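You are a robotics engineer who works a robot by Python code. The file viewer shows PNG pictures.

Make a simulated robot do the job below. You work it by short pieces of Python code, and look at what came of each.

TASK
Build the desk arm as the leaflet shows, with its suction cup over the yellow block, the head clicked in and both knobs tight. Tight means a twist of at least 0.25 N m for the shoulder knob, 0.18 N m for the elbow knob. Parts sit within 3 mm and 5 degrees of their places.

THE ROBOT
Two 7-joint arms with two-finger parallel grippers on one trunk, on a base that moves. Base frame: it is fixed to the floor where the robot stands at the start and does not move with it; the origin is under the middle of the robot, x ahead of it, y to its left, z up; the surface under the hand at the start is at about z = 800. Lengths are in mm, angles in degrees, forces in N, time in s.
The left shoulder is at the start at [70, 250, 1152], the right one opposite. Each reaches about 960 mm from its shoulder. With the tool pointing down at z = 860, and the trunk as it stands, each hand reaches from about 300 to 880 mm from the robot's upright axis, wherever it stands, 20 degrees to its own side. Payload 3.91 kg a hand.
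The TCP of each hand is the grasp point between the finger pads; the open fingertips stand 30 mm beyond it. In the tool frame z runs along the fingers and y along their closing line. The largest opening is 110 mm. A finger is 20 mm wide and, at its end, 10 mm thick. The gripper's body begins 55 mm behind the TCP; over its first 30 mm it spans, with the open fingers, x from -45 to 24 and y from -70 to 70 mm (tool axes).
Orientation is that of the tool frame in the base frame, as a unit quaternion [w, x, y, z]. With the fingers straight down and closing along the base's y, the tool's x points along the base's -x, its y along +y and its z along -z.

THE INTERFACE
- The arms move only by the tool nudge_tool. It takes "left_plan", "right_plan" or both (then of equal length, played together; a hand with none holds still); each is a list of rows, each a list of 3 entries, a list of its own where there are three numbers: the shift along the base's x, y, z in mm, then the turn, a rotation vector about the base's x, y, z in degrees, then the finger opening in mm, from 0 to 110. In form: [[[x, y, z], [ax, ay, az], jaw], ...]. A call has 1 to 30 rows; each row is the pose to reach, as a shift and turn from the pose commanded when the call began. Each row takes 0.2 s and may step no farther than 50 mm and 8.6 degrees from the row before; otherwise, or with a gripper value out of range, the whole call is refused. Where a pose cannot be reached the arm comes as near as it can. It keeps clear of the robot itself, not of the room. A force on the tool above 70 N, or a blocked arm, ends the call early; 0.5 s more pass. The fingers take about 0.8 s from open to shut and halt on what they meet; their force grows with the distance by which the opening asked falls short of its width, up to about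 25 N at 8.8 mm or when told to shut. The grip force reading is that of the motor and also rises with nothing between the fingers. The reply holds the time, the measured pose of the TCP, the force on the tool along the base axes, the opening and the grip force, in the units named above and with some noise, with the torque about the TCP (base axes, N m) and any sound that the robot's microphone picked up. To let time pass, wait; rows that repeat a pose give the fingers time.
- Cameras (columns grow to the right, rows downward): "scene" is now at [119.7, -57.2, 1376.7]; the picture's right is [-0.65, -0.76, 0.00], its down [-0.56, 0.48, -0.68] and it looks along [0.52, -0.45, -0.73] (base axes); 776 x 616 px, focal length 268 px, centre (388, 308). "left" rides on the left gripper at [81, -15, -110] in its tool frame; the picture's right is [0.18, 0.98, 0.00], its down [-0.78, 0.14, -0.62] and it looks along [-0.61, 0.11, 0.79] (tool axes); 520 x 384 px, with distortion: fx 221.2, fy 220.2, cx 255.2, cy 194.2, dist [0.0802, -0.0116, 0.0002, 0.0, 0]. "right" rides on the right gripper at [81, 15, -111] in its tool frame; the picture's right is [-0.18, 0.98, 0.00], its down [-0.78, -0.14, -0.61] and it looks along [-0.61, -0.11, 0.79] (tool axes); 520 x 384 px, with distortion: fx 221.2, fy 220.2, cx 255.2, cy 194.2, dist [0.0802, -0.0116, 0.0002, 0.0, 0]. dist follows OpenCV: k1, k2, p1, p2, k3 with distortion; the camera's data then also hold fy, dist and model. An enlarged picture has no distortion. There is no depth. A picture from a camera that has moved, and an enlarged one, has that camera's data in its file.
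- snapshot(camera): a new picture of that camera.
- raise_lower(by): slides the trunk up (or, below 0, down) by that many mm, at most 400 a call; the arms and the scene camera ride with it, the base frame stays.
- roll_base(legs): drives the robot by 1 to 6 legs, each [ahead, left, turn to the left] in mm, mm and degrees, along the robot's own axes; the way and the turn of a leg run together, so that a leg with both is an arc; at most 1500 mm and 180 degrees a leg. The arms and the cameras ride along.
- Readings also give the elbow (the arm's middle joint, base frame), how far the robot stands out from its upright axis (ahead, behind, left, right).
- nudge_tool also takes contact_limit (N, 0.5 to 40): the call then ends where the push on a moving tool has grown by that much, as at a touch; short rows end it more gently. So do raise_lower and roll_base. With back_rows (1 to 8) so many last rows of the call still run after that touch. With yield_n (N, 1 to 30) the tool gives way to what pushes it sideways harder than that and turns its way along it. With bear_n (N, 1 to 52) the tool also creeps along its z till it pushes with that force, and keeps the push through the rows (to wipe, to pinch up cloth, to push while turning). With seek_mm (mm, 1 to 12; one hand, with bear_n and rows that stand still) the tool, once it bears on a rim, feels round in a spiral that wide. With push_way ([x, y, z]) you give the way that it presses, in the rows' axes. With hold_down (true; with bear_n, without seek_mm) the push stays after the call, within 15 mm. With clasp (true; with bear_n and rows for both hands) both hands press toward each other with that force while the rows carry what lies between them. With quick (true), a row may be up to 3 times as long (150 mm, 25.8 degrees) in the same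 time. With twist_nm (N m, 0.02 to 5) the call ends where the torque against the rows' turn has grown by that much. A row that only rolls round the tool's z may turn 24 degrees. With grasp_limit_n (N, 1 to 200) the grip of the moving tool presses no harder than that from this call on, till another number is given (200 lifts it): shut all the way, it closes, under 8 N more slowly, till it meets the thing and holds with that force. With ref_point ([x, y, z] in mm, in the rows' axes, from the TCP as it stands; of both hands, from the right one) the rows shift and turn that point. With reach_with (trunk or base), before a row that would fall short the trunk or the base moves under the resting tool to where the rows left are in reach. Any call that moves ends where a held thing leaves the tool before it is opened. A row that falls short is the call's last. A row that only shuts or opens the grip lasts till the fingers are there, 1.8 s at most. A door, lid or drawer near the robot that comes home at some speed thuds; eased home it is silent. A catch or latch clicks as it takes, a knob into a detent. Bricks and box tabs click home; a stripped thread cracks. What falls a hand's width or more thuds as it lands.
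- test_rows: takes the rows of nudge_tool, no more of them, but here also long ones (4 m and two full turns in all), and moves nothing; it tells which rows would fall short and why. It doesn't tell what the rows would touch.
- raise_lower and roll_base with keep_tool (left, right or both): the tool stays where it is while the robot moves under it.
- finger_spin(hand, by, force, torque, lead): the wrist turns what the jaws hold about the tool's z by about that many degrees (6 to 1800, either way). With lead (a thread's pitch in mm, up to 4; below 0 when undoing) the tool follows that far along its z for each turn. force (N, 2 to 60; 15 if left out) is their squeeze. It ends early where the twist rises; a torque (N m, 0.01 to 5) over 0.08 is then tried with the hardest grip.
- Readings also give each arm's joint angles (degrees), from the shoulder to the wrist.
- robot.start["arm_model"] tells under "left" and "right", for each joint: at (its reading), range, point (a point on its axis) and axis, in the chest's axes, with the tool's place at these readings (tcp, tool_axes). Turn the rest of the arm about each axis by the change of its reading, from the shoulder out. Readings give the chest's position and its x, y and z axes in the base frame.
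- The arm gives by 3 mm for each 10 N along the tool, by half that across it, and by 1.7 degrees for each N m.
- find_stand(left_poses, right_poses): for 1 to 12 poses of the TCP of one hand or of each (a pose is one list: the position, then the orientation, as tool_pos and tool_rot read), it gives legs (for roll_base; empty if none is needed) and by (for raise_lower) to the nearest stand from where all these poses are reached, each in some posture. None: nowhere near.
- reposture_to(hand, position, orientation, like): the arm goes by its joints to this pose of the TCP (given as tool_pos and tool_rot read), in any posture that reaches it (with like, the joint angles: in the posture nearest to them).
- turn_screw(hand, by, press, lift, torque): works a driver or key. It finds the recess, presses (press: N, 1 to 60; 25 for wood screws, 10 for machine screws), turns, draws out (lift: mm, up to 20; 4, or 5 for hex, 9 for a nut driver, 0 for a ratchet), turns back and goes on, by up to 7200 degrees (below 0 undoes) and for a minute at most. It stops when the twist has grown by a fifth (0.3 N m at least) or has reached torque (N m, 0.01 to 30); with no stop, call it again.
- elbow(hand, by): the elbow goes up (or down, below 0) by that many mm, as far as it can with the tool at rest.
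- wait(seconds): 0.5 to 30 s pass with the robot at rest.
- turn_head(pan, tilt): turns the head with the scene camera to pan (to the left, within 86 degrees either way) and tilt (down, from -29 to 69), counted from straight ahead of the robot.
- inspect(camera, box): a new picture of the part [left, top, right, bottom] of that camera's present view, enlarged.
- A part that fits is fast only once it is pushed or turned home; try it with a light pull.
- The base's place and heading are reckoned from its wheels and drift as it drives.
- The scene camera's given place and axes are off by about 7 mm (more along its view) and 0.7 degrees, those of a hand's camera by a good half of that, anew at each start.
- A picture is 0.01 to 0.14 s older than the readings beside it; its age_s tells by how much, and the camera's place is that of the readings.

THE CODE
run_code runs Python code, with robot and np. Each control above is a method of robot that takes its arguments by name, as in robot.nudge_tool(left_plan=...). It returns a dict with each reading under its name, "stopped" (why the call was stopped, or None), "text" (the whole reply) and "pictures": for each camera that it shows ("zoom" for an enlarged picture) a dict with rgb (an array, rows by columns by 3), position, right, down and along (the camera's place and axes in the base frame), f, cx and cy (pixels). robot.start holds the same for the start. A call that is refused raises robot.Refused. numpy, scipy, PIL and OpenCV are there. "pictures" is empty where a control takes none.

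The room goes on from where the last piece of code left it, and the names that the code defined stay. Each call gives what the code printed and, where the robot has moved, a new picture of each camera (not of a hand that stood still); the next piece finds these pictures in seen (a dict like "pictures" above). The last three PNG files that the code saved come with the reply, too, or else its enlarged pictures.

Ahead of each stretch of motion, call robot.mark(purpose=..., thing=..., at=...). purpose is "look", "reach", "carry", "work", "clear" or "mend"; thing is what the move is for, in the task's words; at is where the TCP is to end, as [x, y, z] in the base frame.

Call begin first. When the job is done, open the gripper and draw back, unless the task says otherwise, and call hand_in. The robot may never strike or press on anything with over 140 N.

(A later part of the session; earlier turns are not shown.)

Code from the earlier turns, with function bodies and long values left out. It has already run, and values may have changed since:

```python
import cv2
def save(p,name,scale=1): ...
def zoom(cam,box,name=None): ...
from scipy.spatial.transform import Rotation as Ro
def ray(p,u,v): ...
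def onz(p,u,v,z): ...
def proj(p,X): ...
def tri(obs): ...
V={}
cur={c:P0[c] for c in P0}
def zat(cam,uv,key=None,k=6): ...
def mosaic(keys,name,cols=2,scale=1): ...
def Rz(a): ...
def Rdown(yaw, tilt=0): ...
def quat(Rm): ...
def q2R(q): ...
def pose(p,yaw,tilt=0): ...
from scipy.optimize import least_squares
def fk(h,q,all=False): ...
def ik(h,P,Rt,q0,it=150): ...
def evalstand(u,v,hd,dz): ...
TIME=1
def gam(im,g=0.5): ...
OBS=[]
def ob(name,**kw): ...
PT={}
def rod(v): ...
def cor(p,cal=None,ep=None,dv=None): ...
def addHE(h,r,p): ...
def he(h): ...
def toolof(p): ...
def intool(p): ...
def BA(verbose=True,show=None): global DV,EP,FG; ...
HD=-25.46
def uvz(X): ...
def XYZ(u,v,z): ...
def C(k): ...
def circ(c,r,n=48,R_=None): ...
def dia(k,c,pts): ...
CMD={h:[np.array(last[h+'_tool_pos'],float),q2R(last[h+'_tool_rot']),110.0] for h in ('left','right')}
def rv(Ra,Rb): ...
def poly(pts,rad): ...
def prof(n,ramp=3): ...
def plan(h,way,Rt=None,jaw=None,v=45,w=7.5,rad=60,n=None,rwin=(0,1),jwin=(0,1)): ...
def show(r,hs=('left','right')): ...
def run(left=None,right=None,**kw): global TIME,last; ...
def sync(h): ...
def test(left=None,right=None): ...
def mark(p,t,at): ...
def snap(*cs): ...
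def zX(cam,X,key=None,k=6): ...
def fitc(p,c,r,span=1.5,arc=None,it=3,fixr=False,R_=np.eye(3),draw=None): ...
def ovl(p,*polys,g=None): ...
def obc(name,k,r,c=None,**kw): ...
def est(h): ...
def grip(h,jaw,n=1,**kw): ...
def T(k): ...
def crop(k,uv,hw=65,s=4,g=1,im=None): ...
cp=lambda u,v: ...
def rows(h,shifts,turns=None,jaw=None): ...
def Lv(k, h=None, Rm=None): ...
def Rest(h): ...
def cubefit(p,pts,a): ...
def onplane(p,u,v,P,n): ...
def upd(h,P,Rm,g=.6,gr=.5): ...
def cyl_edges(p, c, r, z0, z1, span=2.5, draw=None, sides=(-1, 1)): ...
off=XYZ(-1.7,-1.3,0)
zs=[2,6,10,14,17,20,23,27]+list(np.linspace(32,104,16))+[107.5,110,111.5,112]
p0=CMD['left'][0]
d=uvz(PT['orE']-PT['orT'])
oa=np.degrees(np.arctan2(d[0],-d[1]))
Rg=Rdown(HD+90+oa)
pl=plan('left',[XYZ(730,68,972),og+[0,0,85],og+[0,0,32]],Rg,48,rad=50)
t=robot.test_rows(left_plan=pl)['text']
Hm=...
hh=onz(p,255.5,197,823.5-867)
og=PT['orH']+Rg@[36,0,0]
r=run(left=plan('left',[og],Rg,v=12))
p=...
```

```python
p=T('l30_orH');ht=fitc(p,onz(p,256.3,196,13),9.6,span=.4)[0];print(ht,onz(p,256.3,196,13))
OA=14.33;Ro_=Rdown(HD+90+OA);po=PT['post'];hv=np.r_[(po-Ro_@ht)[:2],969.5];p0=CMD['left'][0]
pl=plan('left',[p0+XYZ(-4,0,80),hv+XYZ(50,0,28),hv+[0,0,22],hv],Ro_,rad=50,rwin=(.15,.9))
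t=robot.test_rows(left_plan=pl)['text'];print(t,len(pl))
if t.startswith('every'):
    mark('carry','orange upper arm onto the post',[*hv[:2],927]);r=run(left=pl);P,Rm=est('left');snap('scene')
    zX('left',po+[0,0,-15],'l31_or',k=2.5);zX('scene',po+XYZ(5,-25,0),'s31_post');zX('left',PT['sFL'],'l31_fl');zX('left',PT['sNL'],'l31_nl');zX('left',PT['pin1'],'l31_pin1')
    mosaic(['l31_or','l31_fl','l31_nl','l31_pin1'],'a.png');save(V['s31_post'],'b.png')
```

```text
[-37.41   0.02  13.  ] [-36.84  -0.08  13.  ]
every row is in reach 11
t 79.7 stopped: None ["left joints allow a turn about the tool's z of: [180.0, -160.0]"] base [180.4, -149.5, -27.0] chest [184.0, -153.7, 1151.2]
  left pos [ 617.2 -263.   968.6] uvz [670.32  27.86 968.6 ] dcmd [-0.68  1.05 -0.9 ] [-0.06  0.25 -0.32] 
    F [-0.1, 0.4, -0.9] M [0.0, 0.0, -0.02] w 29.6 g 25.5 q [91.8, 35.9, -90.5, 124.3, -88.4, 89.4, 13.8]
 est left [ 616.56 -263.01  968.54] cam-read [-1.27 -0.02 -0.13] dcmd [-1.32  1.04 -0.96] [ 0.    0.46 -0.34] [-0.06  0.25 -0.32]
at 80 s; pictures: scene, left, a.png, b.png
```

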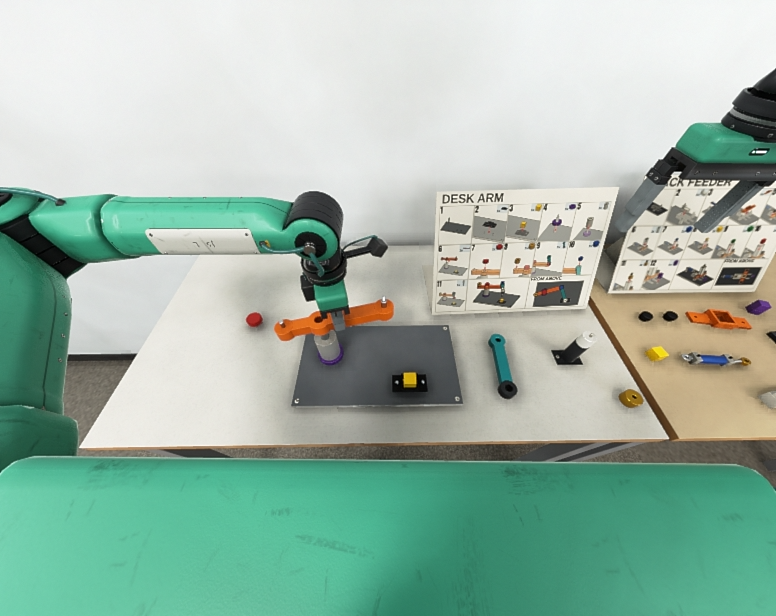

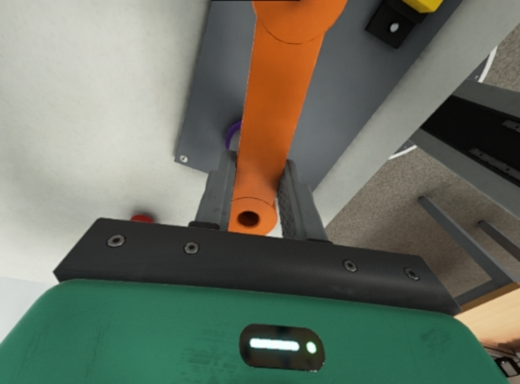

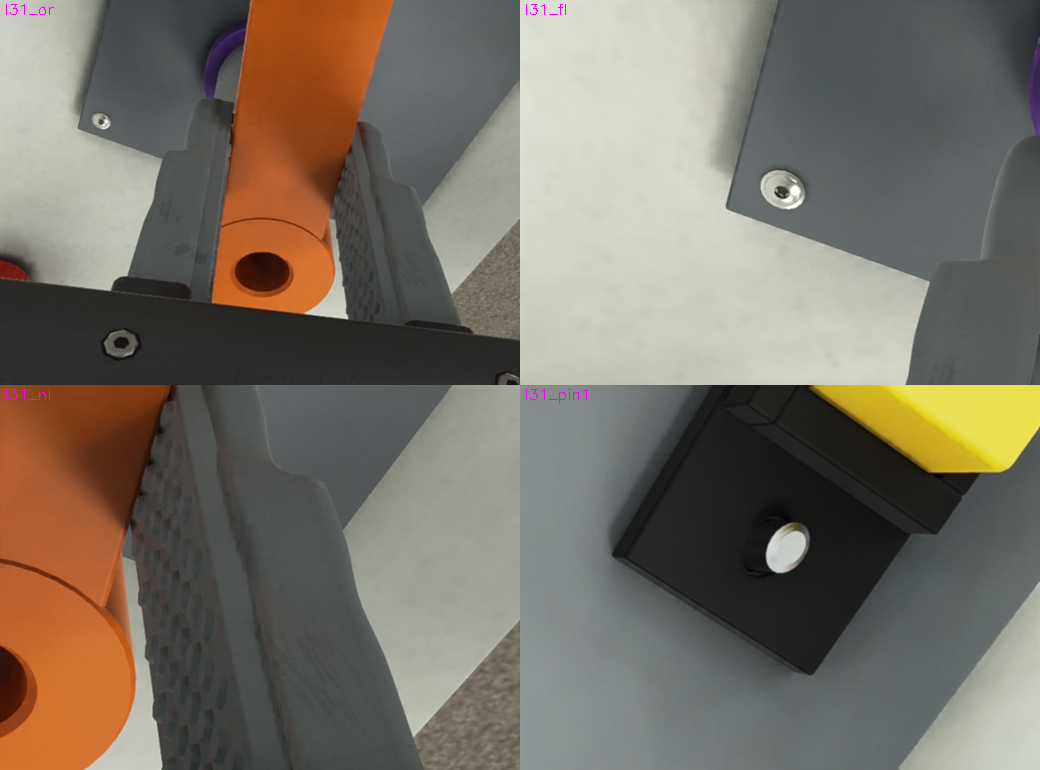

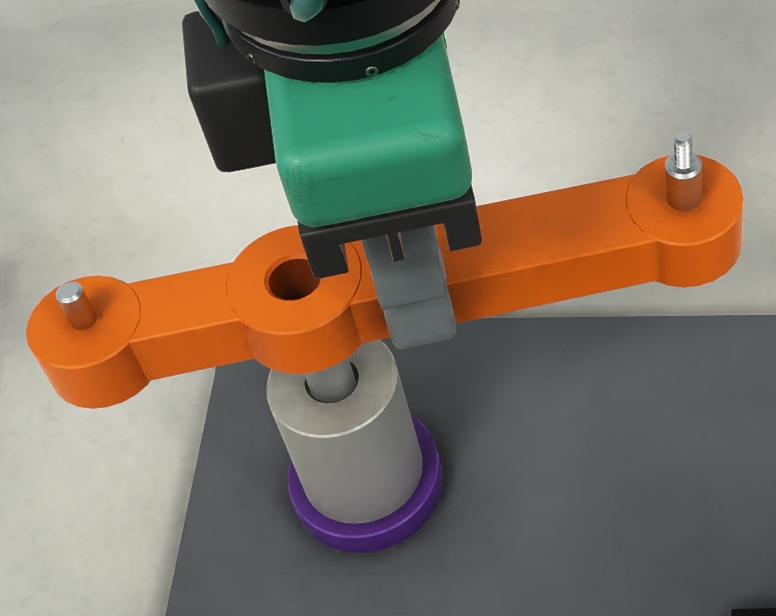

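```python
def pnp(obs,sig=(.7,.7,.7,.1,.1,.1)):
    # refine one view group's pose on known points; obs: (key,X,uv)
    f=lambda d:np.r_[np.concatenate([(proj(cor(V[k],dv=d),X)-np.array(uv))/.7 for k,X,uv in obs]),d/np.array(sig)]
    s=least_squares(f,np.zeros(6));p=V[obs[0][0]];DV[(p['cam'],p['t'])]=s.x;print('pnp',s.x,s.fun[:-6]);return s.x
def toolC(k):
    p=C(k);t=T(k);Rm=np.array([p['right'],p['down'],p['along']]).T@np.array([t['right'],t['down'],t['along']]);return p['position']-Rm@t['position'],Rm
REF={'sNL':('s1_post',(190,522)),'sNR':('s1_pins',(580.5,509)),'sFR':('s1_pins',(507.5,88.5)),'sFL':('s1_post',(272,98)),'pin1':('s16_pins',(307.5,308.5)),'pin2':('s16_pins',(463,305.5))}
def scenefix():
    obs=[]
    for n,(k0,uv0) in REF.items():
        if n.startswith('pin'):continue
        k=f's{TIME}_{n}';z=zX('scene',PT[n],k);u0,v0=int(uv0[0]),int(uv0[1]);tp=V[k0]['rgb'][v0-16:v0+17,u0-17:u0+18]
        e=proj(cor(z),PT[n]).astype(int);sub=z['rgb'][e[1]-40:e[1]+41,e[0]-40:e[0]+41];m=cv2.matchTemplate(sub,tp,cv2.TM_CCOEFF_NORMED);j,i=np.unravel_index(m.argmax(),m.shape)
        if m.max()<.85 or not(0<i<m.shape[1]-1 and 0<j<m.shape[0]-1):continue
        sp=lambda a,b,c:.5*(a-c)/(a-2*b+c)
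        uv=np.array([e[0]-40+i+sp(*m[j,i-1:i+2])+17,e[1]-40+j+sp(*m[j-1:j+2,i])+16])+proj(C(k0),PT[n])-[u0,v0];obs.append((k,PT[n],uv))
    if obs:pnp(obs)
scenefix()
pnp([('l31_fl',PT['sFL'],(262,192)),('l31_pin1',PT['pin1'],(271.5,163.5))]);Pt,Rt=toolC('l31_fl');print(uvz(Pt),rv(Ro_,Rt))
ht=onz(T('l31_or'),262,275,13);print(ht,'hole-post (hand)',uvz(Pt+Rt@ht-po))
q=C('s31_post');im=q['rgb'].copy();zh=(Pt+Rt@ht)[2]
c=fitc(q,onz(q,293,279,zh),21.5,span=1,arc=(40,200),draw=im);print('scene',uvz(onz(q,293,279,zh)-po),uvz(c[0]-po),c[1:])
E=onz(q,683,138.5,zh+30.2);Tt=onz(q,68.5,291,zh+15.2);print(uvz(E),uvz(Tt),np.degrees(np.arctan2(uvz(E-Tt)[0],-uvz(E-Tt)[1])),uvz(Tt+(E-Tt)*66.4/196.2-po))
print(uvz(tri([(q,293,279),(C('l31_or'),262,275)])[0]-po))
```

```text
pnp [-0.04  0.04 -0.06 -0.   -0.   -0.  ] [-0.    0.07 -0.09  0.07  0.09 -0.14]
pnp [-0.79  0.07  0.19 -0.01 -0.1   0.01] [-0.18 -0.11 -0.05  0.09]
[670.04  27.9  968.37] [ 0.01  0.38 -0.41]
[-37.16  -0.03  13.  ] hole-post (hand) [-1.06  0.49 27.29]
scene [-1.57  0.69 27.29] [-1.32  0.26 27.29] (np.float64(21.885138136375577), np.float64(0.07206948893263032))
[692.92 -62.46 985.53] [645.95 128.4  970.53] 13.827420532650267 [-0.26  0.36 47.57]
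[-1.23  0.86 26.84]
at 80 s; pictures: 251_zoom.png, 252_zoom.png, 253_zoom.png
```

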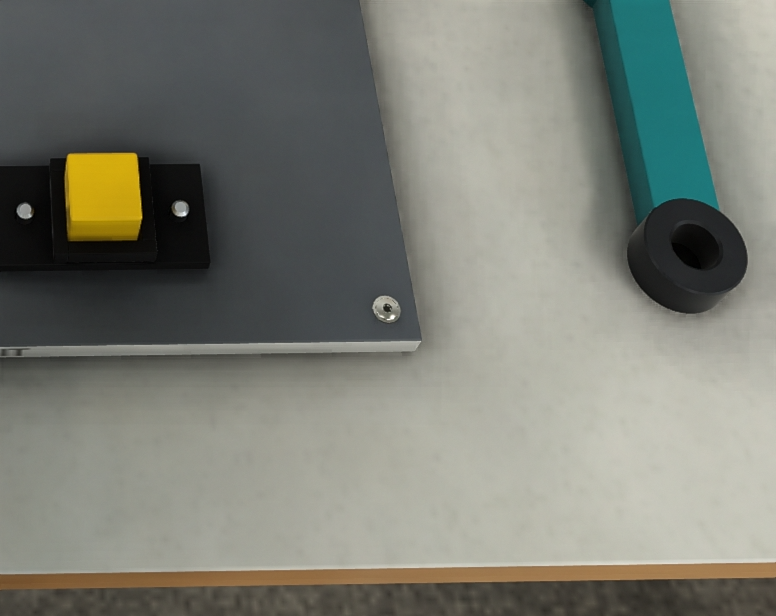

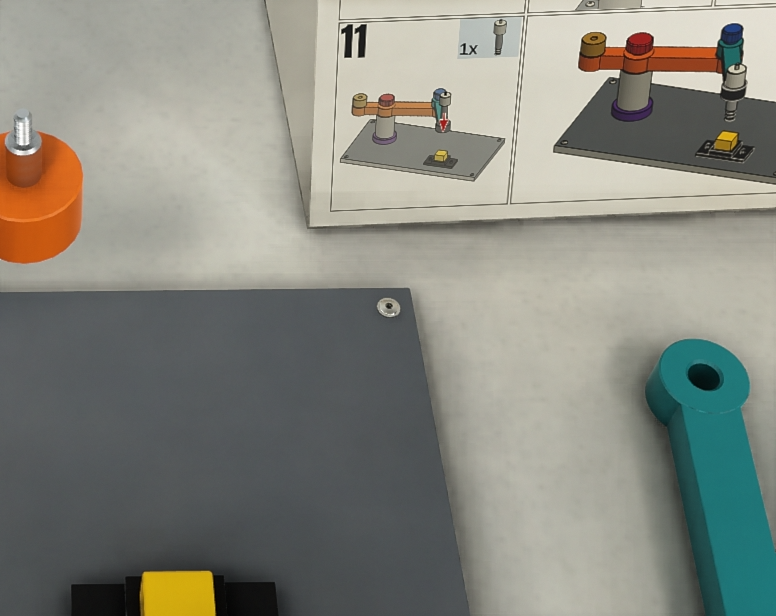

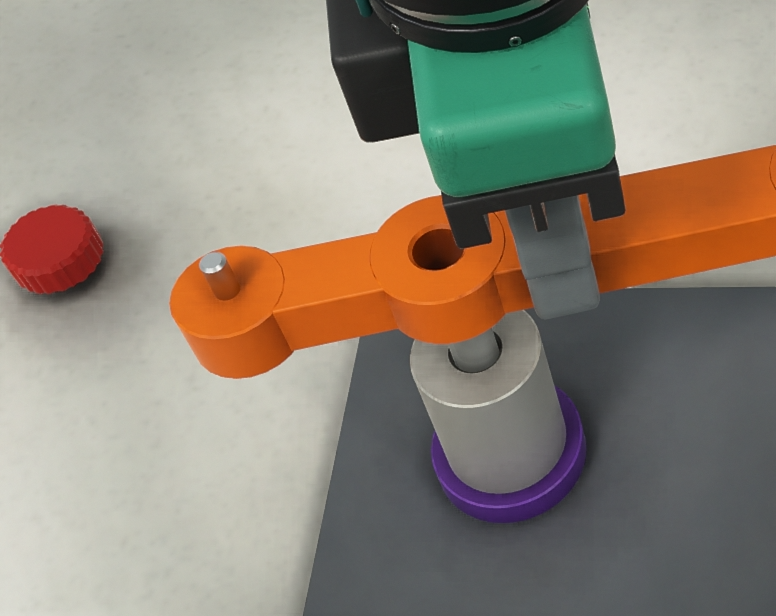

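```python
off=XYZ(1.45,-0.5,0);zs=[1.5,5,9,13,16,19,22,26,30,34,37.5,40,41.5,42.5]
r=run(left=rows('left',[off+[0,0,-z] for z in zs],[[-.15,-.3,.4]]*len(zs)),contact_limit=12);P,Rm=est('left');snap('scene');scenefix()
zX('scene',po+XYZ(5,-25,-20),'s32_post');zX('left',po+[0,0,-10],'l32_or',k=3);save(V['s32_post'],'a.png');save(V['l32_or'],'b.png')
```

```text
t 83.0 stopped: stopped in row 14 (left hand): the force on the tool changed by as much as was asked; the commanded pose now lies on the row's line, as far along as the tool got ["left joints allow a turn about the tool's z of: [180.0, -160.0]", "stopped in row 14 (left hand): the force on the tool changed by as much as was asked; the commanded pose now lies on the row's line, as far along as the tool got"] base [180.4, -149.5, -27.0] chest [183.4, -153.0, 1151.4]
  left pos [ 617.2 -263.5  932.5] uvz [670.53  27.41 932.5 ] dcmd [-1.77  1.63  5.5 ] [0.22 0.21 0.18] 
    F [-0.4, 4.4, 1.1] M [0.1, 0.06, 0.07] w 29.6 g 25.3 q [88.5, 35.5, -93.0, 123.8, -93.5, 87.6, 14.6]
 est left [ 617.95 -263.24  932.57] cam-read [1.51 0.53 0.14] dcmd [0.75 0.26 0.07] [ 0.11 -0.06 -0.08] [0. 0. 0.]
pnp [-0.02  0.01 -0.14 -0.    0.   -0.  ] [-0.08  0.08 -0.07  0.03  0.17 -0.14]
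at 83 s; pictures: scene, left, a.png, b.png
```

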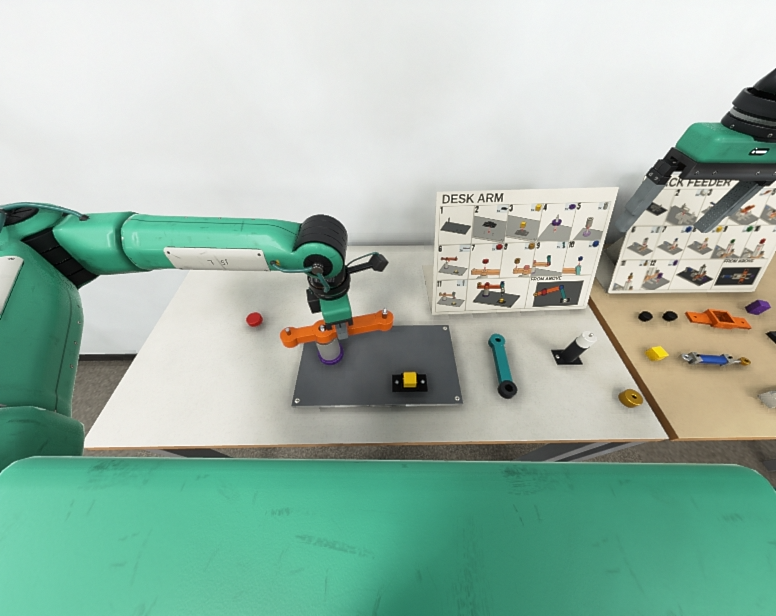

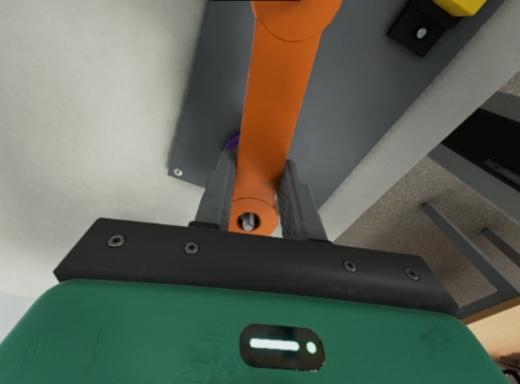

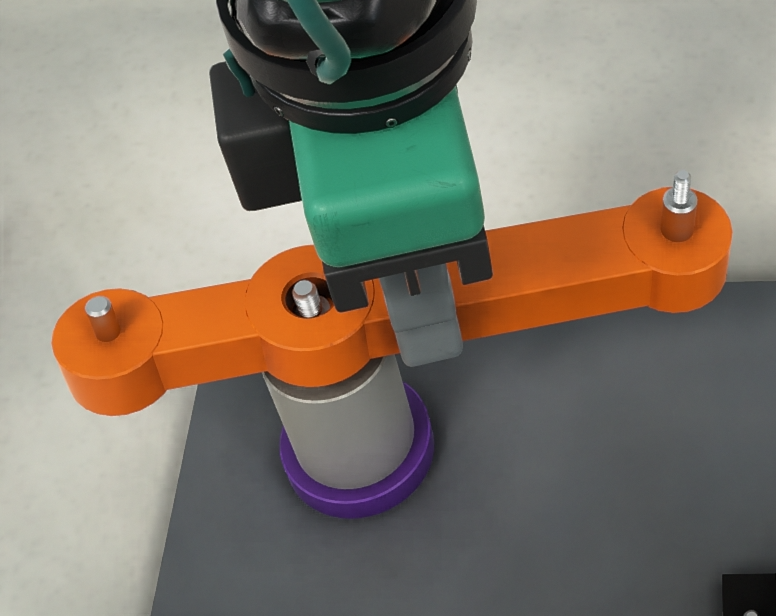

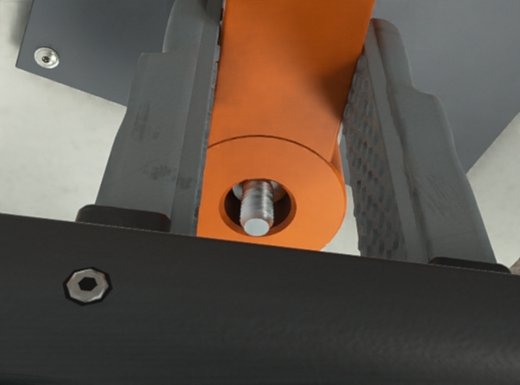

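```python
zat('left',(290,30),'l32_e',k=4)
# arm model in tool axes as it sat at t=31
Ht=np.array([-37.16,0,13.]);Et=Rt.T@(E-Pt);Tt_=Rt.T@(Tt-Pt);print(Et,Tt_)
P32,R32=toolof(cur['left']);q=C('s32_post')
def f(x):
    Rm=R32@rod([0,np.radians(x[3]),np.radians(x[4])]);H=x[:3]
    return np.r_[proj(q,H+Rm@(Et-Ht))-[682,176.5],proj(q,H+Rm@(Tt_-Ht))-[97.5,305],(H[:2]-po[:2])/.3]
s=least_squares(f,np.r_[po[:2],920,0,0]);print(s.x,s.fun)
print('hole in tool',[onz(T('l32_or'),257.5,210,z) for z in (11,12,13)])
print('post tip in tool',onz(T('l32_or'),256,228,4.5))
print('R32 vs target',R32.T@rv(Ro_,R32))
save(np.hstack([V['l31_full']['rgb'][:100,220:380],V['l32_full']['rgb'][:100,220:380]]),'a.png',3)
```

```text
[ 93.23  -0.37 -17.07] [-103.35   -0.78   -2.27]
[ 625.06 -227.8   922.54    0.17    3.03] [-0.55  0.29 -1.01  0.23 -0.09 -1.53]
hole in tool [array([-37.7 ,   0.24,  11.  ]), array([-38.69,   0.37,  12.  ]), array([-39.67,   0.51,  13.  ])]
post tip in tool [-37.35  -0.03   4.5 ]
R32 vs target [ 0.12 -0.21 -0.5 ]
at 83 s; pictures: a.png
```

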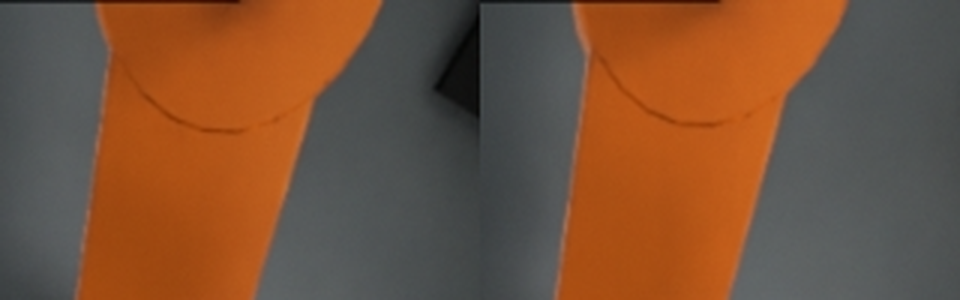

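```python
piv=R32@[-37,0,26];sh=[];tn=[];lat=XYZ(-.1,.2,0)
for a,z in ((1.6,0),(3.2,.6),(4.2,1.8),(4.3,3.5),(4.3,5.3),(4.3,7),(4.3,8),(4.3,8.4)):
    w=R32[:,1]*a;sh.append(piv-rod(np.radians(w))@piv+lat+[0,0,-z]);tn.append(w)
mark('mend','orange upper arm onto the post',CMD['left'][0]+sh[-1])
r=run(left=rows('left',sh,tn),contact_limit=9);P,Rm=est('left');snap('scene');scenefix()
zX('scene',po+XYZ(5,-25,-20),'s33_post');zX('left',po+[0,0,-10],'l33_or',k=3);save(V['s33_post'],'a.png');save(V['l33_or'],'b.png')
```

```text
t 84.8 stopped: None ["left joints allow a turn about the tool's z of: [180.0, -160.0]"] base [180.3, -149.5, -27.0] chest [183.4, -153.2, 1151.4]
  left pos [ 619.5 -261.3  928.4] uvz [671.67  30.39 928.4 ] dcmd [ 1.93 -0.03  1.59] [-0.03 -0.16 -0.24] 
    F [-1.7, 2.8, -0.5] M [0.13, 0.09, 0.08] w 29.6 g 24.6 q [86.9, 38.2, -92.2, 125.5, -95.8, 83.9, 13.5]
 est left [ 618.62 -261.05  927.91] cam-read [-1.75  0.5  -0.98] dcmd [1.06 0.22 1.1 ] [-0.07 -0.15 -0.34] [-0.03 -0.16 -0.24]
pnp [-0.05  0.03 -0.05 -0.   -0.   -0.  ] [-0.04  0.12 -0.2  -0.06  0.25 -0.06]
at 85 s; pictures: scene, left, a.png, b.png
```

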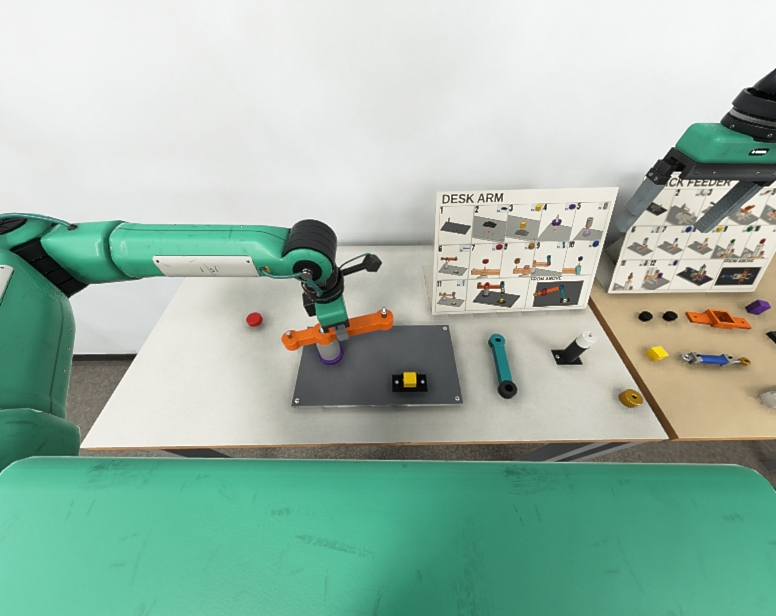

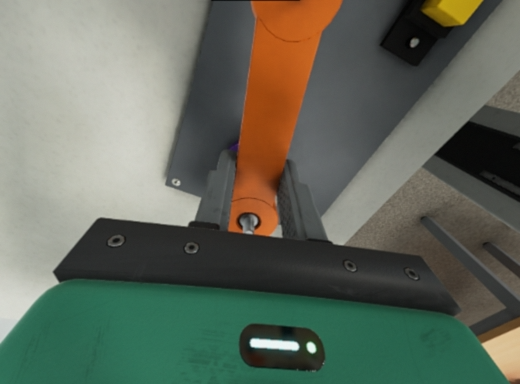

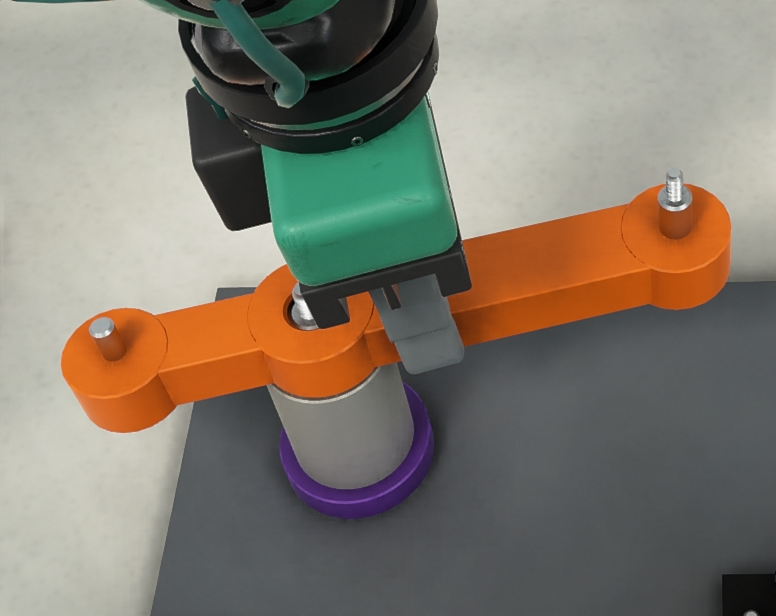

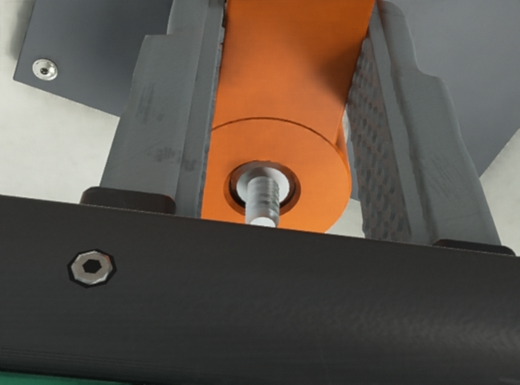

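```python
q=C('s33_post');Rm=Rest('left');print('hole',uvz(P+Rm@[-37.6,.2,10.8]-po),(P+Rm@[-37.6,.2,10.8])[2],Rm.T@rv(Ro_,Rm))
def f(x):
    R_=Ro_@rod([0,np.radians(x[3]),np.radians(x[4])]);H=x[:3]
    return np.r_[proj(q,H+R_@(Et-Ht))-[674,174],proj(q,H+R_@(Tt_-Ht))-[101.5,326],(H[:2]-po[:2])/.3,x[3]/.5]
s=least_squares(f,np.r_[po[:2],920,0,0]);print(s.x,s.fun)
q2=C('s28_post')
for z in (889,890,891):print(z,[(uvz(c[0]-po),c[1]) for c in [fitc(q2,np.r_[po[:2],z],22.3,span=.6,arc=(-10,130)),fitc(C('l27_post'),np.r_[po[:2],z-.5],23,span=.8)]])
a=onz(Lv('l33_full',Rm=Rm),256,17,-13.8);print(uvz(onz(q,674,174,914.3+30.2)),uvz(onz(q,101.5,326,914.3+15.2)))
c=fitc(q,onz(q,676,228,914),19.5,span=1.5,arc=(200,380));print(uvz(c[0]),c[1:])
```

```text
hole [ -0.75   2.26 -13.68] 914.363215614099 [ 0.24  4.23 -0.28]
[ 625.2  -227.32  915.47    0.07   -0.5 ] [ 0.79 -0.09 -0.51  0.36  0.38  0.07  0.13]
889 [(array([  0.5 ,   1.71, -39.04]), np.float64(21.847490600597695)), (array([ -0.23,   0.52, -39.54]), np.float64(23.347478623027225))]
890 [(array([  0.5 ,   0.11, -38.04]), np.float64(23.109693652665058)), (array([ -0.15,   0.09, -38.54]), np.float64(23.224281011958027))]
891 [(array([ -0.03,  -0.41, -37.04]), np.float64(23.28830610005138)), (array([ -0.06,  -0.35, -37.54]), np.float64(23.09920403826646))]
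[696.79 -62.09 944.5 ] [646.86 128.07 929.5 ]
[696.44 -62.37 914.  ] (np.float64(19.919762893633656), np.float64(0.06303570915761192))
at 85 s; pictures: none, as the robot has not moved
```

```python
off=XYZ(-.5,.1,0)
mark('carry','orange upper arm onto the post',CMD['left'][0]+[0,0,-1])
r=run(left=rows('left',[off+[0,0,-z] for z in (.8,1.5,2)],[[0,0,-.42]]*3),contact_limit=6);P,Rm=est('left');snap('scene');scenefix()
k=f's{TIME}_post';zX('scene',po+XYZ(5,-25,-20),k);save(V[k],'a.png');q=C(k)
c=fitc(q,XYZ(695,-62.5,914),20,span=2,arc=(200,380));print(uvz(c[0]),c[1:])
d=fitc(q,XYZ(646,128,914),17.5,span=2,arc=(-20,150));print(uvz(d[0]),d[1:])
```

```text
t 86.1 stopped: stopped in row 3 (left hand): the force on the tool changed by as much as was asked; the commanded pose now lies on the row's line, as far along as the tool got ["left joints allow a turn about the tool's z of: [180.0, -160.0]", "stopped in row 3 (left hand): the force on the tool changed by as much as was asked; the commanded pose now lies on the row's line, as far along as the tool got"] base [180.4, -149.5, -27.0] chest [184.2, -154.5, 1151.8]
  left pos [ 619.4 -261.2  928.3] uvz [671.53  30.43 928.3 ] dcmd [ 2.24 -0.24  3.49] [ 0.04 -0.26  0.02] 
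    F [0.6, -1.0, -0.9] M [0.04, -0.01, 0.01] w 29.6 g 25.2 q [86.9, 38.1, -92.2, 125.5, -95.8, 84.1, 13.5]
 est left [ 619.   -261.07  928.5 ] cam-read [-0.8   0.25  0.39] dcmd [-0.4   0.13  0.2 ] [ 0.01  0.14 -0.03] [0. 0. 0.]
pnp [-0.01  0.01 -0.12 -0.   -0.   -0.01] [-0.05  0.05  0.01  0.08  0.03 -0.15]
[695.73 -62.24 914.  ] (np.float64(20.004691739964226), np.float64(0.0574675766137176))
[646.41 127.98 914.  ] (np.float64(17.882056297105624), np.float64(0.06183499699178263))
at 86 s; pictures: scene, a.png
```

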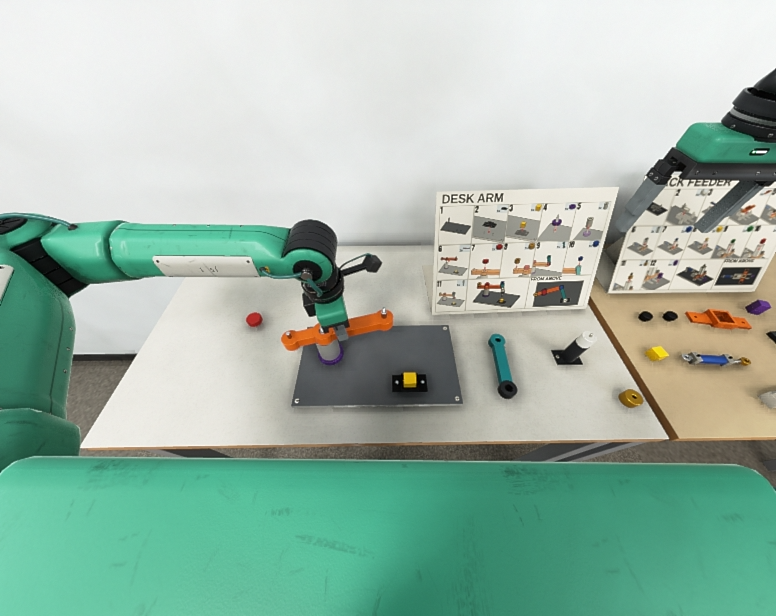

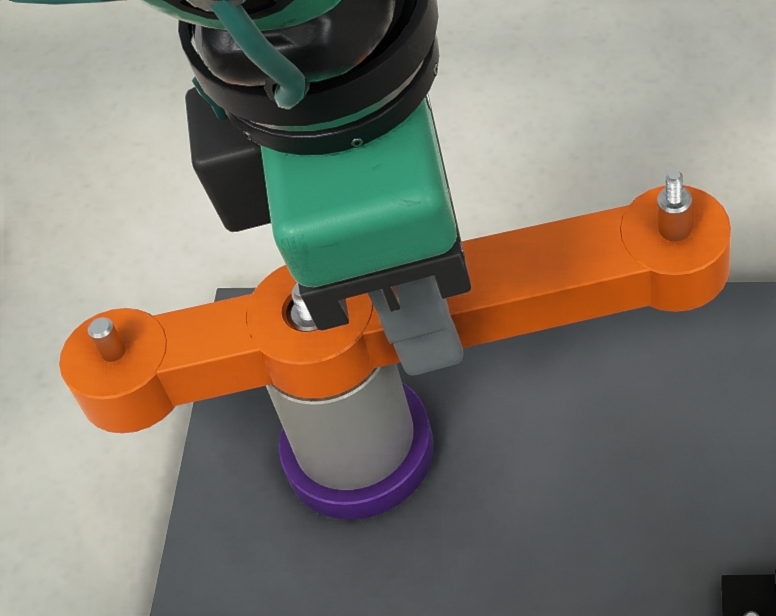

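```python
p0=CMD['left'][0]
mark('clear','orange upper arm',p0+[0,0,50])
r=run(left=rows('left',[[0,0,z] for z in (0,8,24,40,50)],jaw=56));upd('left',*est('left'),.4,.3)
zX('left',po-[0,0,8],'l35_post')
pr=PT['red'];Rk=Rdown(HD+105)
pl=plan('left',[XYZ(720,150,975),[*pr[:2],925],[*pr[:2],860]],Rk,56,rad=45)
t=robot.test_rows(left_plan=pl)['text'];print(t,len(pl))
if t.startswith('every'):
    mark('reach','red shoulder knob',[*pr[:2],837]);r=run(left=pl);P,Rm=est('left');snap('scene');scenefix()
    zX('left',pr,'l36_red',k=3.5);zX('scene',po+XYZ(5,-25,-20),'s36_post')
    p=Lv('l36_red',Rm=Rest('left'));im=p['rgb'].copy();c=fitc(p,pr-P,18.8,span=2,draw=im);print(uvz(c[0]),c[1:]);V['x']=dict(p,rgb=im)
    mosaic(['l35_post','x'],'a.png',scale=1.5);save(V['s36_post'],'b.png')
```

```text
t 87.7 stopped: None ["left joints allow a turn about the tool's z of: [180.0, -160.0]"] base [180.4, -149.5, -27.0] chest [184.0, -154.5, 1151.8]
  left pos [ 619.1 -263.   978. ] uvz [672.04  28.68 978.  ] dcmd [-0.3 -1.8 -0.3] [-0.41 -0.05 -0.25] 
    F [0.4, -1.1, 1.1] M [-0.03, -0.03, -0.02] w 55.4 g 0.0 q [90.8, 38.4, -88.0, 125.8, -89.6, 87.3, 13.0]
 est left [ 619.36 -262.75  977.53] cam-read [ 0.53  0.49 -0.93] dcmd [-0.04 -1.55 -0.77] [-0.31 -0.01 -0.38] [-0.41 -0.05 -0.25]
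every row is in reach 11
t 91.0 stopped: None ["left joints allow a turn about the tool's z of: [140.0, -200.0]"] base [180.4, -149.5, -27.0] chest [183.8, -152.3, 1152.1]
  left pos [807.  -82.2 860.5] uvz [763.96 272.7  860.5 ] dcmd [-0.57 -0.64  0.5 ] [-0.65  0.06 -0.34] 
    F [0.0, -1.2, -0.7] M [0.0, 0.0, 0.02] w 55.4 g 0.0 q [81.1, 63.7, -94.3, 110.1, -97.8, 79.2, -26.8]
 est left [806.64 -82.27 860.16] cam-read [-0.72 -0.15 -0.69] dcmd [-0.93 -0.72  0.15] [-0.53  0.24 -0.26] [-0.65  0.06 -0.34]
pnp [-0.02 -0.02 -0.17  0.   -0.   -0.01] [-0.1   0.07 -0.    0.04  0.11 -0.14]
[  0.94   0.44 -40.11] (np.float64(18.69918164163984), np.float64(0.23052898344939976))
at 91 s; pictures: scene, left, a.png, b.png
```

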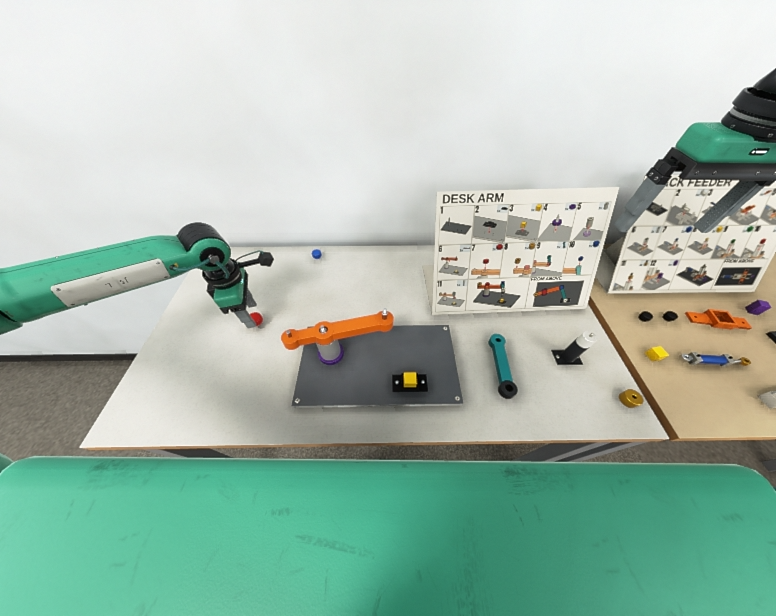

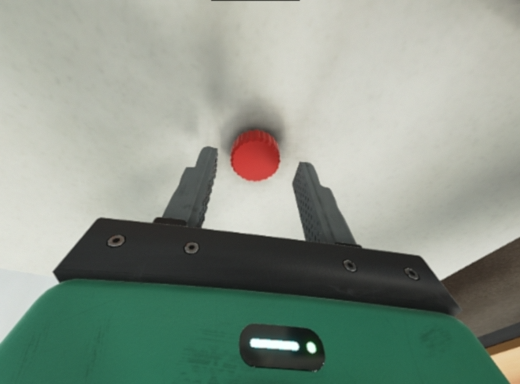

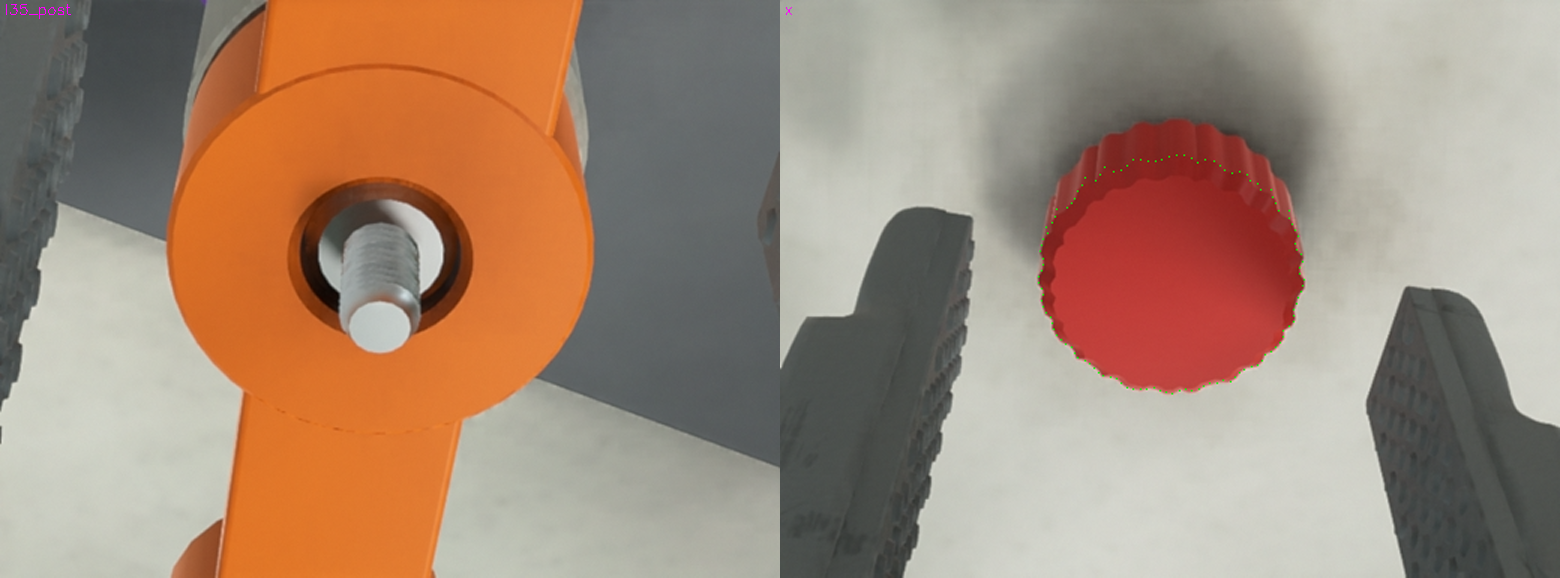

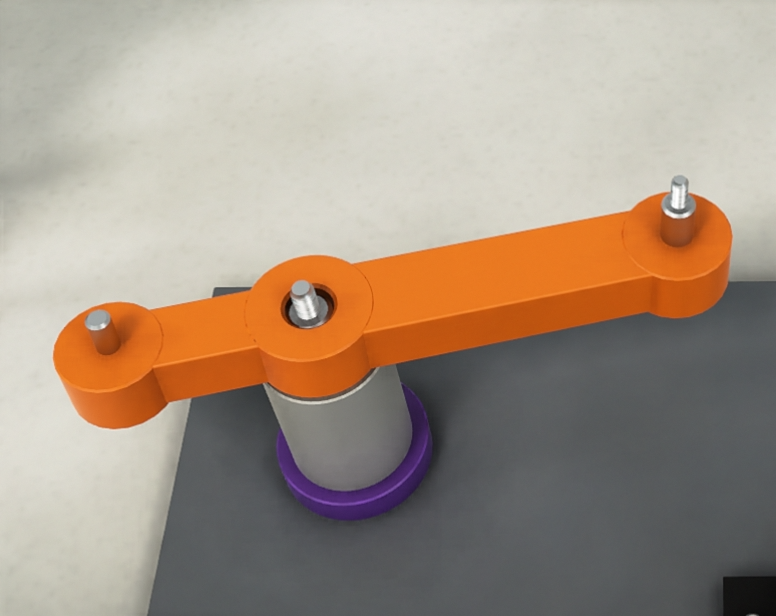

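```python
upd('left',P,Rm,0,.85);CMD['left'][0]=CMD['left'][0]-0.8*XYZ(.85,.8,0)
r=run(left=plan('left',[[*pr[:2],837]],Rk,v=9))
def knobfit(k,ztop,r,h='left'):
    p=T(k);im=p['rgb'].copy();c=fitc(p,[0,0,ztop+1.0],r,span=2.5,draw=im);d=fitc(p,[*c[0][:2],ztop],c[1]-1.2,span=.7,draw=im,arc=(-80,80));print('knob in tool',c,d);V['x']=dict(p,rgb=im);return c[0]
if not r['stopped']:
    grip('left',0,2);P,Rm=est('left');k=f'l{TIME}_red';zX('left',pr,k,k=3.5);kc=knobfit(k,P[2]-820,18.7);save(V['x'],'a.png',2)
```

```text
t 92.3 stopped: None ["left joints allow a turn about the tool's z of: [140.0, -200.0]"] base [180.4, -149.5, -27.0] chest [183.8, -152.3, 1152.1]
  left pos [806.6 -82.6 836.7] uvz [763.78 272.16 836.7 ] dcmd [-0.97 -1.04 -0.3 ] [-0.15  0.18  0.16] 
    F [0.2, -0.8, 0.6] M [0.0, 0.0, -0.01] w 55.4 g 0.1 q [79.0, 62.7, -95.1, 108.9, -99.8, 77.4, -26.0]
t 93.1 stopped: None ["left joints allow a turn about the tool's z of: [140.0, -200.0]"] base [180.4, -149.5, -27.0] chest [183.9, -152.3, 1152.1]
  left pos [807.1 -83.  836.6] uvz [764.4  272.02 836.6 ] dcmd [-0.47 -1.44 -0.4 ] [0.03 0.32 0.16] 
    F [-0.4, 1.2, 0.2] M [-0.02, -0.02, -0.04] w 36.4 g 25.1 q [79.0, 62.6, -95.1, 108.6, -99.6, 77.6, -26.2]
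 est left [807.31 -82.26 835.98] cam-read [ 0.43  1.48 -1.25] dcmd [-0.25 -0.71 -1.02] [0.05 0.37 0.16] [0.03 0.32 0.16]
knob in tool (array([-1.21,  0.35, 16.98]), np.float64(18.831683088178636), np.float64(0.2752102701650152)) (array([ 0.17,  1.8 , 15.98]), np.float64(17.02118225836841), np.float64(0.1780621455429241))
at 93 s; pictures: scene, left, a.png
```

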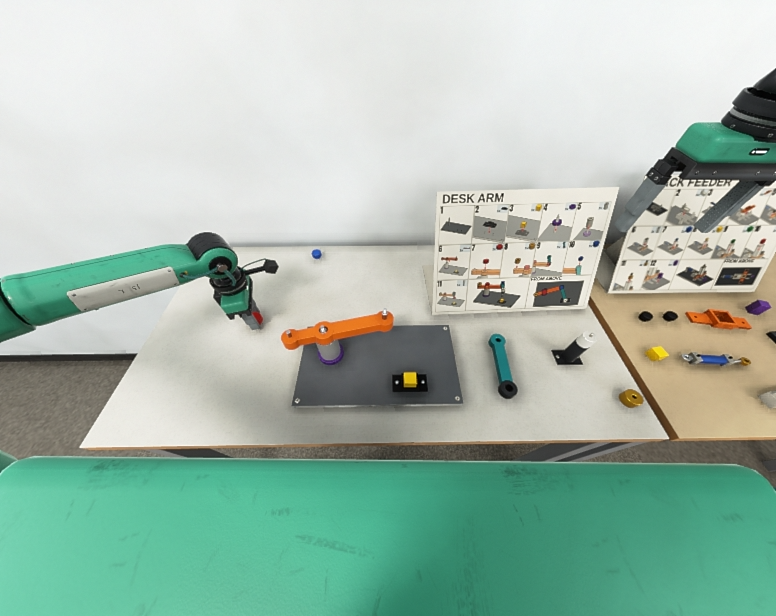

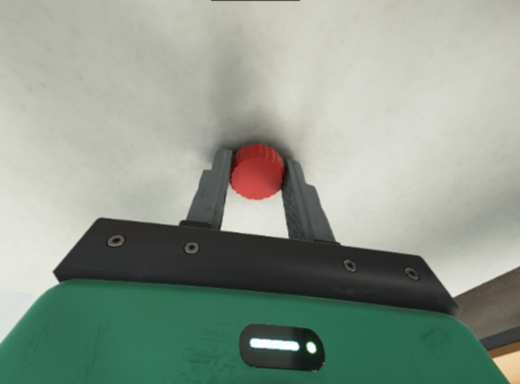

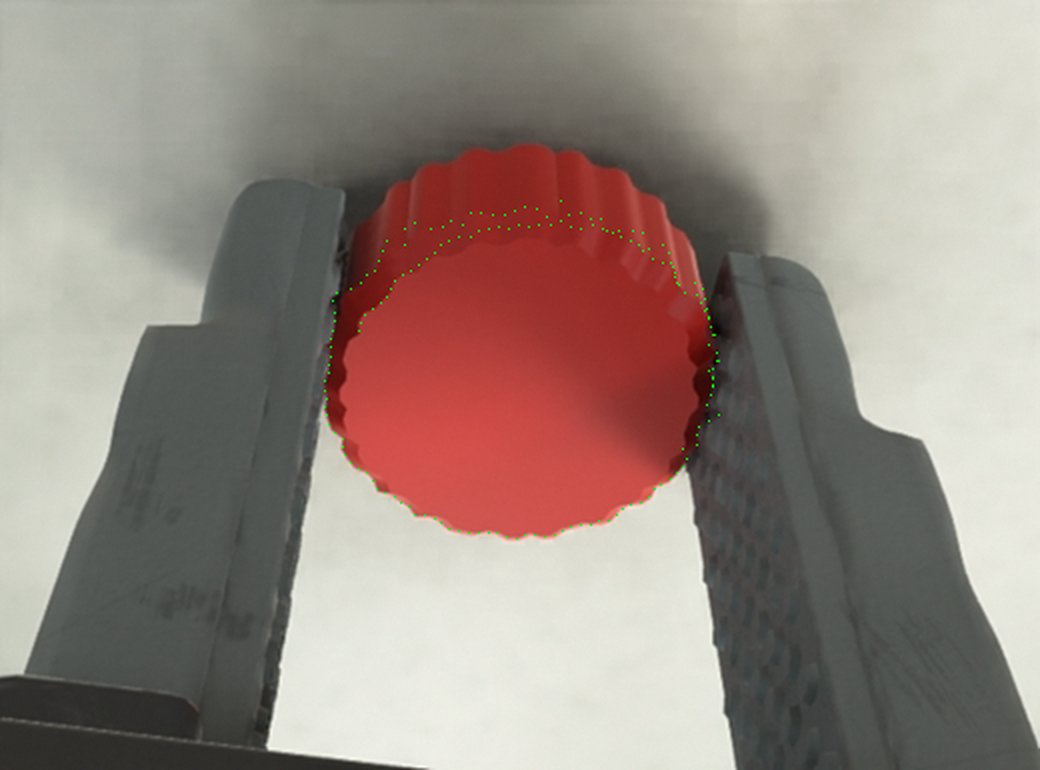

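```python
upd('left',P,Rm,.5,.5)
Rk2=Rdown(HD+245);kc=np.array([-1.2,.2,0]);hv=np.r_[(po-Rk2@kc)[:2],968.5];p0=CMD['left'][0]
pl=plan('left',[p0+XYZ(0,0,165),hv+[0,0,28],hv],Rk2,rad=70,w=8.4,rwin=(.02,.97))
dr=np.array(pl[-1][1])
t=robot.test_rows(left_plan=pl+[[(hv-p0-[0,0,8]).tolist(),Ro.from_matrix(Rz(-a)@rod(np.radians(dr))).as_rotvec(degrees=True).tolist(),0] for a in (0,80,160,240,310)])['text'];print(t,len(pl))
if t.startswith('every'):
    mark('carry','red shoulder knob onto the stud of the post',[*hv[:2],960]);r=run(left=pl);P,Rm=est('left');snap('scene');scenefix()
    zX('left',po+[0,0,10],'l39_red',k=3.5);knobfit('l39_red',16,18.7);zX('scene',po+XYZ(0,0,10),'s39_post');zX('left',PT['pin1'],'l39_pin1');zX('left',PT['sFL'],'l39_fl');zX('left',PT['sNL'],'l39_nl')
    mosaic(['x','l39_pin1','l39_fl','l39_nl'],'a.png');save(V['s39_post'],'b.png')
```

```text
every row is in reach 21
t 98.3 stopped: None ["left joints allow a turn about the tool's z of: [320.0, -20.0]"] base [180.4, -149.5, -27.0] chest [184.7, -153.5, 1148.9]
  left pos [ 625.6 -227.3  967.3] uvz [662.56  63.71 967.3 ] dcmd [-0.28 -0.88 -1.2 ] [ 0.14  0.29 -0.17] 
    F [0.3, 0.2, 0.0] M [0.0, 0.0, -0.04] w 36.4 g 24.5 q [91.8, 41.8, -90.3, 127.6, -88.4, 89.9, 152.1]
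 est left [ 625.77 -226.79  967.26] cam-read [ 0.34  1.02 -0.08] dcmd [-0.12 -0.37 -1.24] [ 0.14  0.1  -0.21] [ 0.14  0.29 -0.17]
pnp [ 0.   -0.   -0.04  0.   -0.   -0.01] [-0.01  0.06 -0.02  0.    0.04 -0.08]
knob in tool (array([-1.2,  0.1, 17. ]), np.float64(18.828795366631343), np.float64(0.2886744437561859)) (array([-0.76,  1.59, 16.  ]), np.float64(17.56685663337944), np.float64(0.17719192077239398))
at 98 s; pictures: scene, left, a.png, b.png
```

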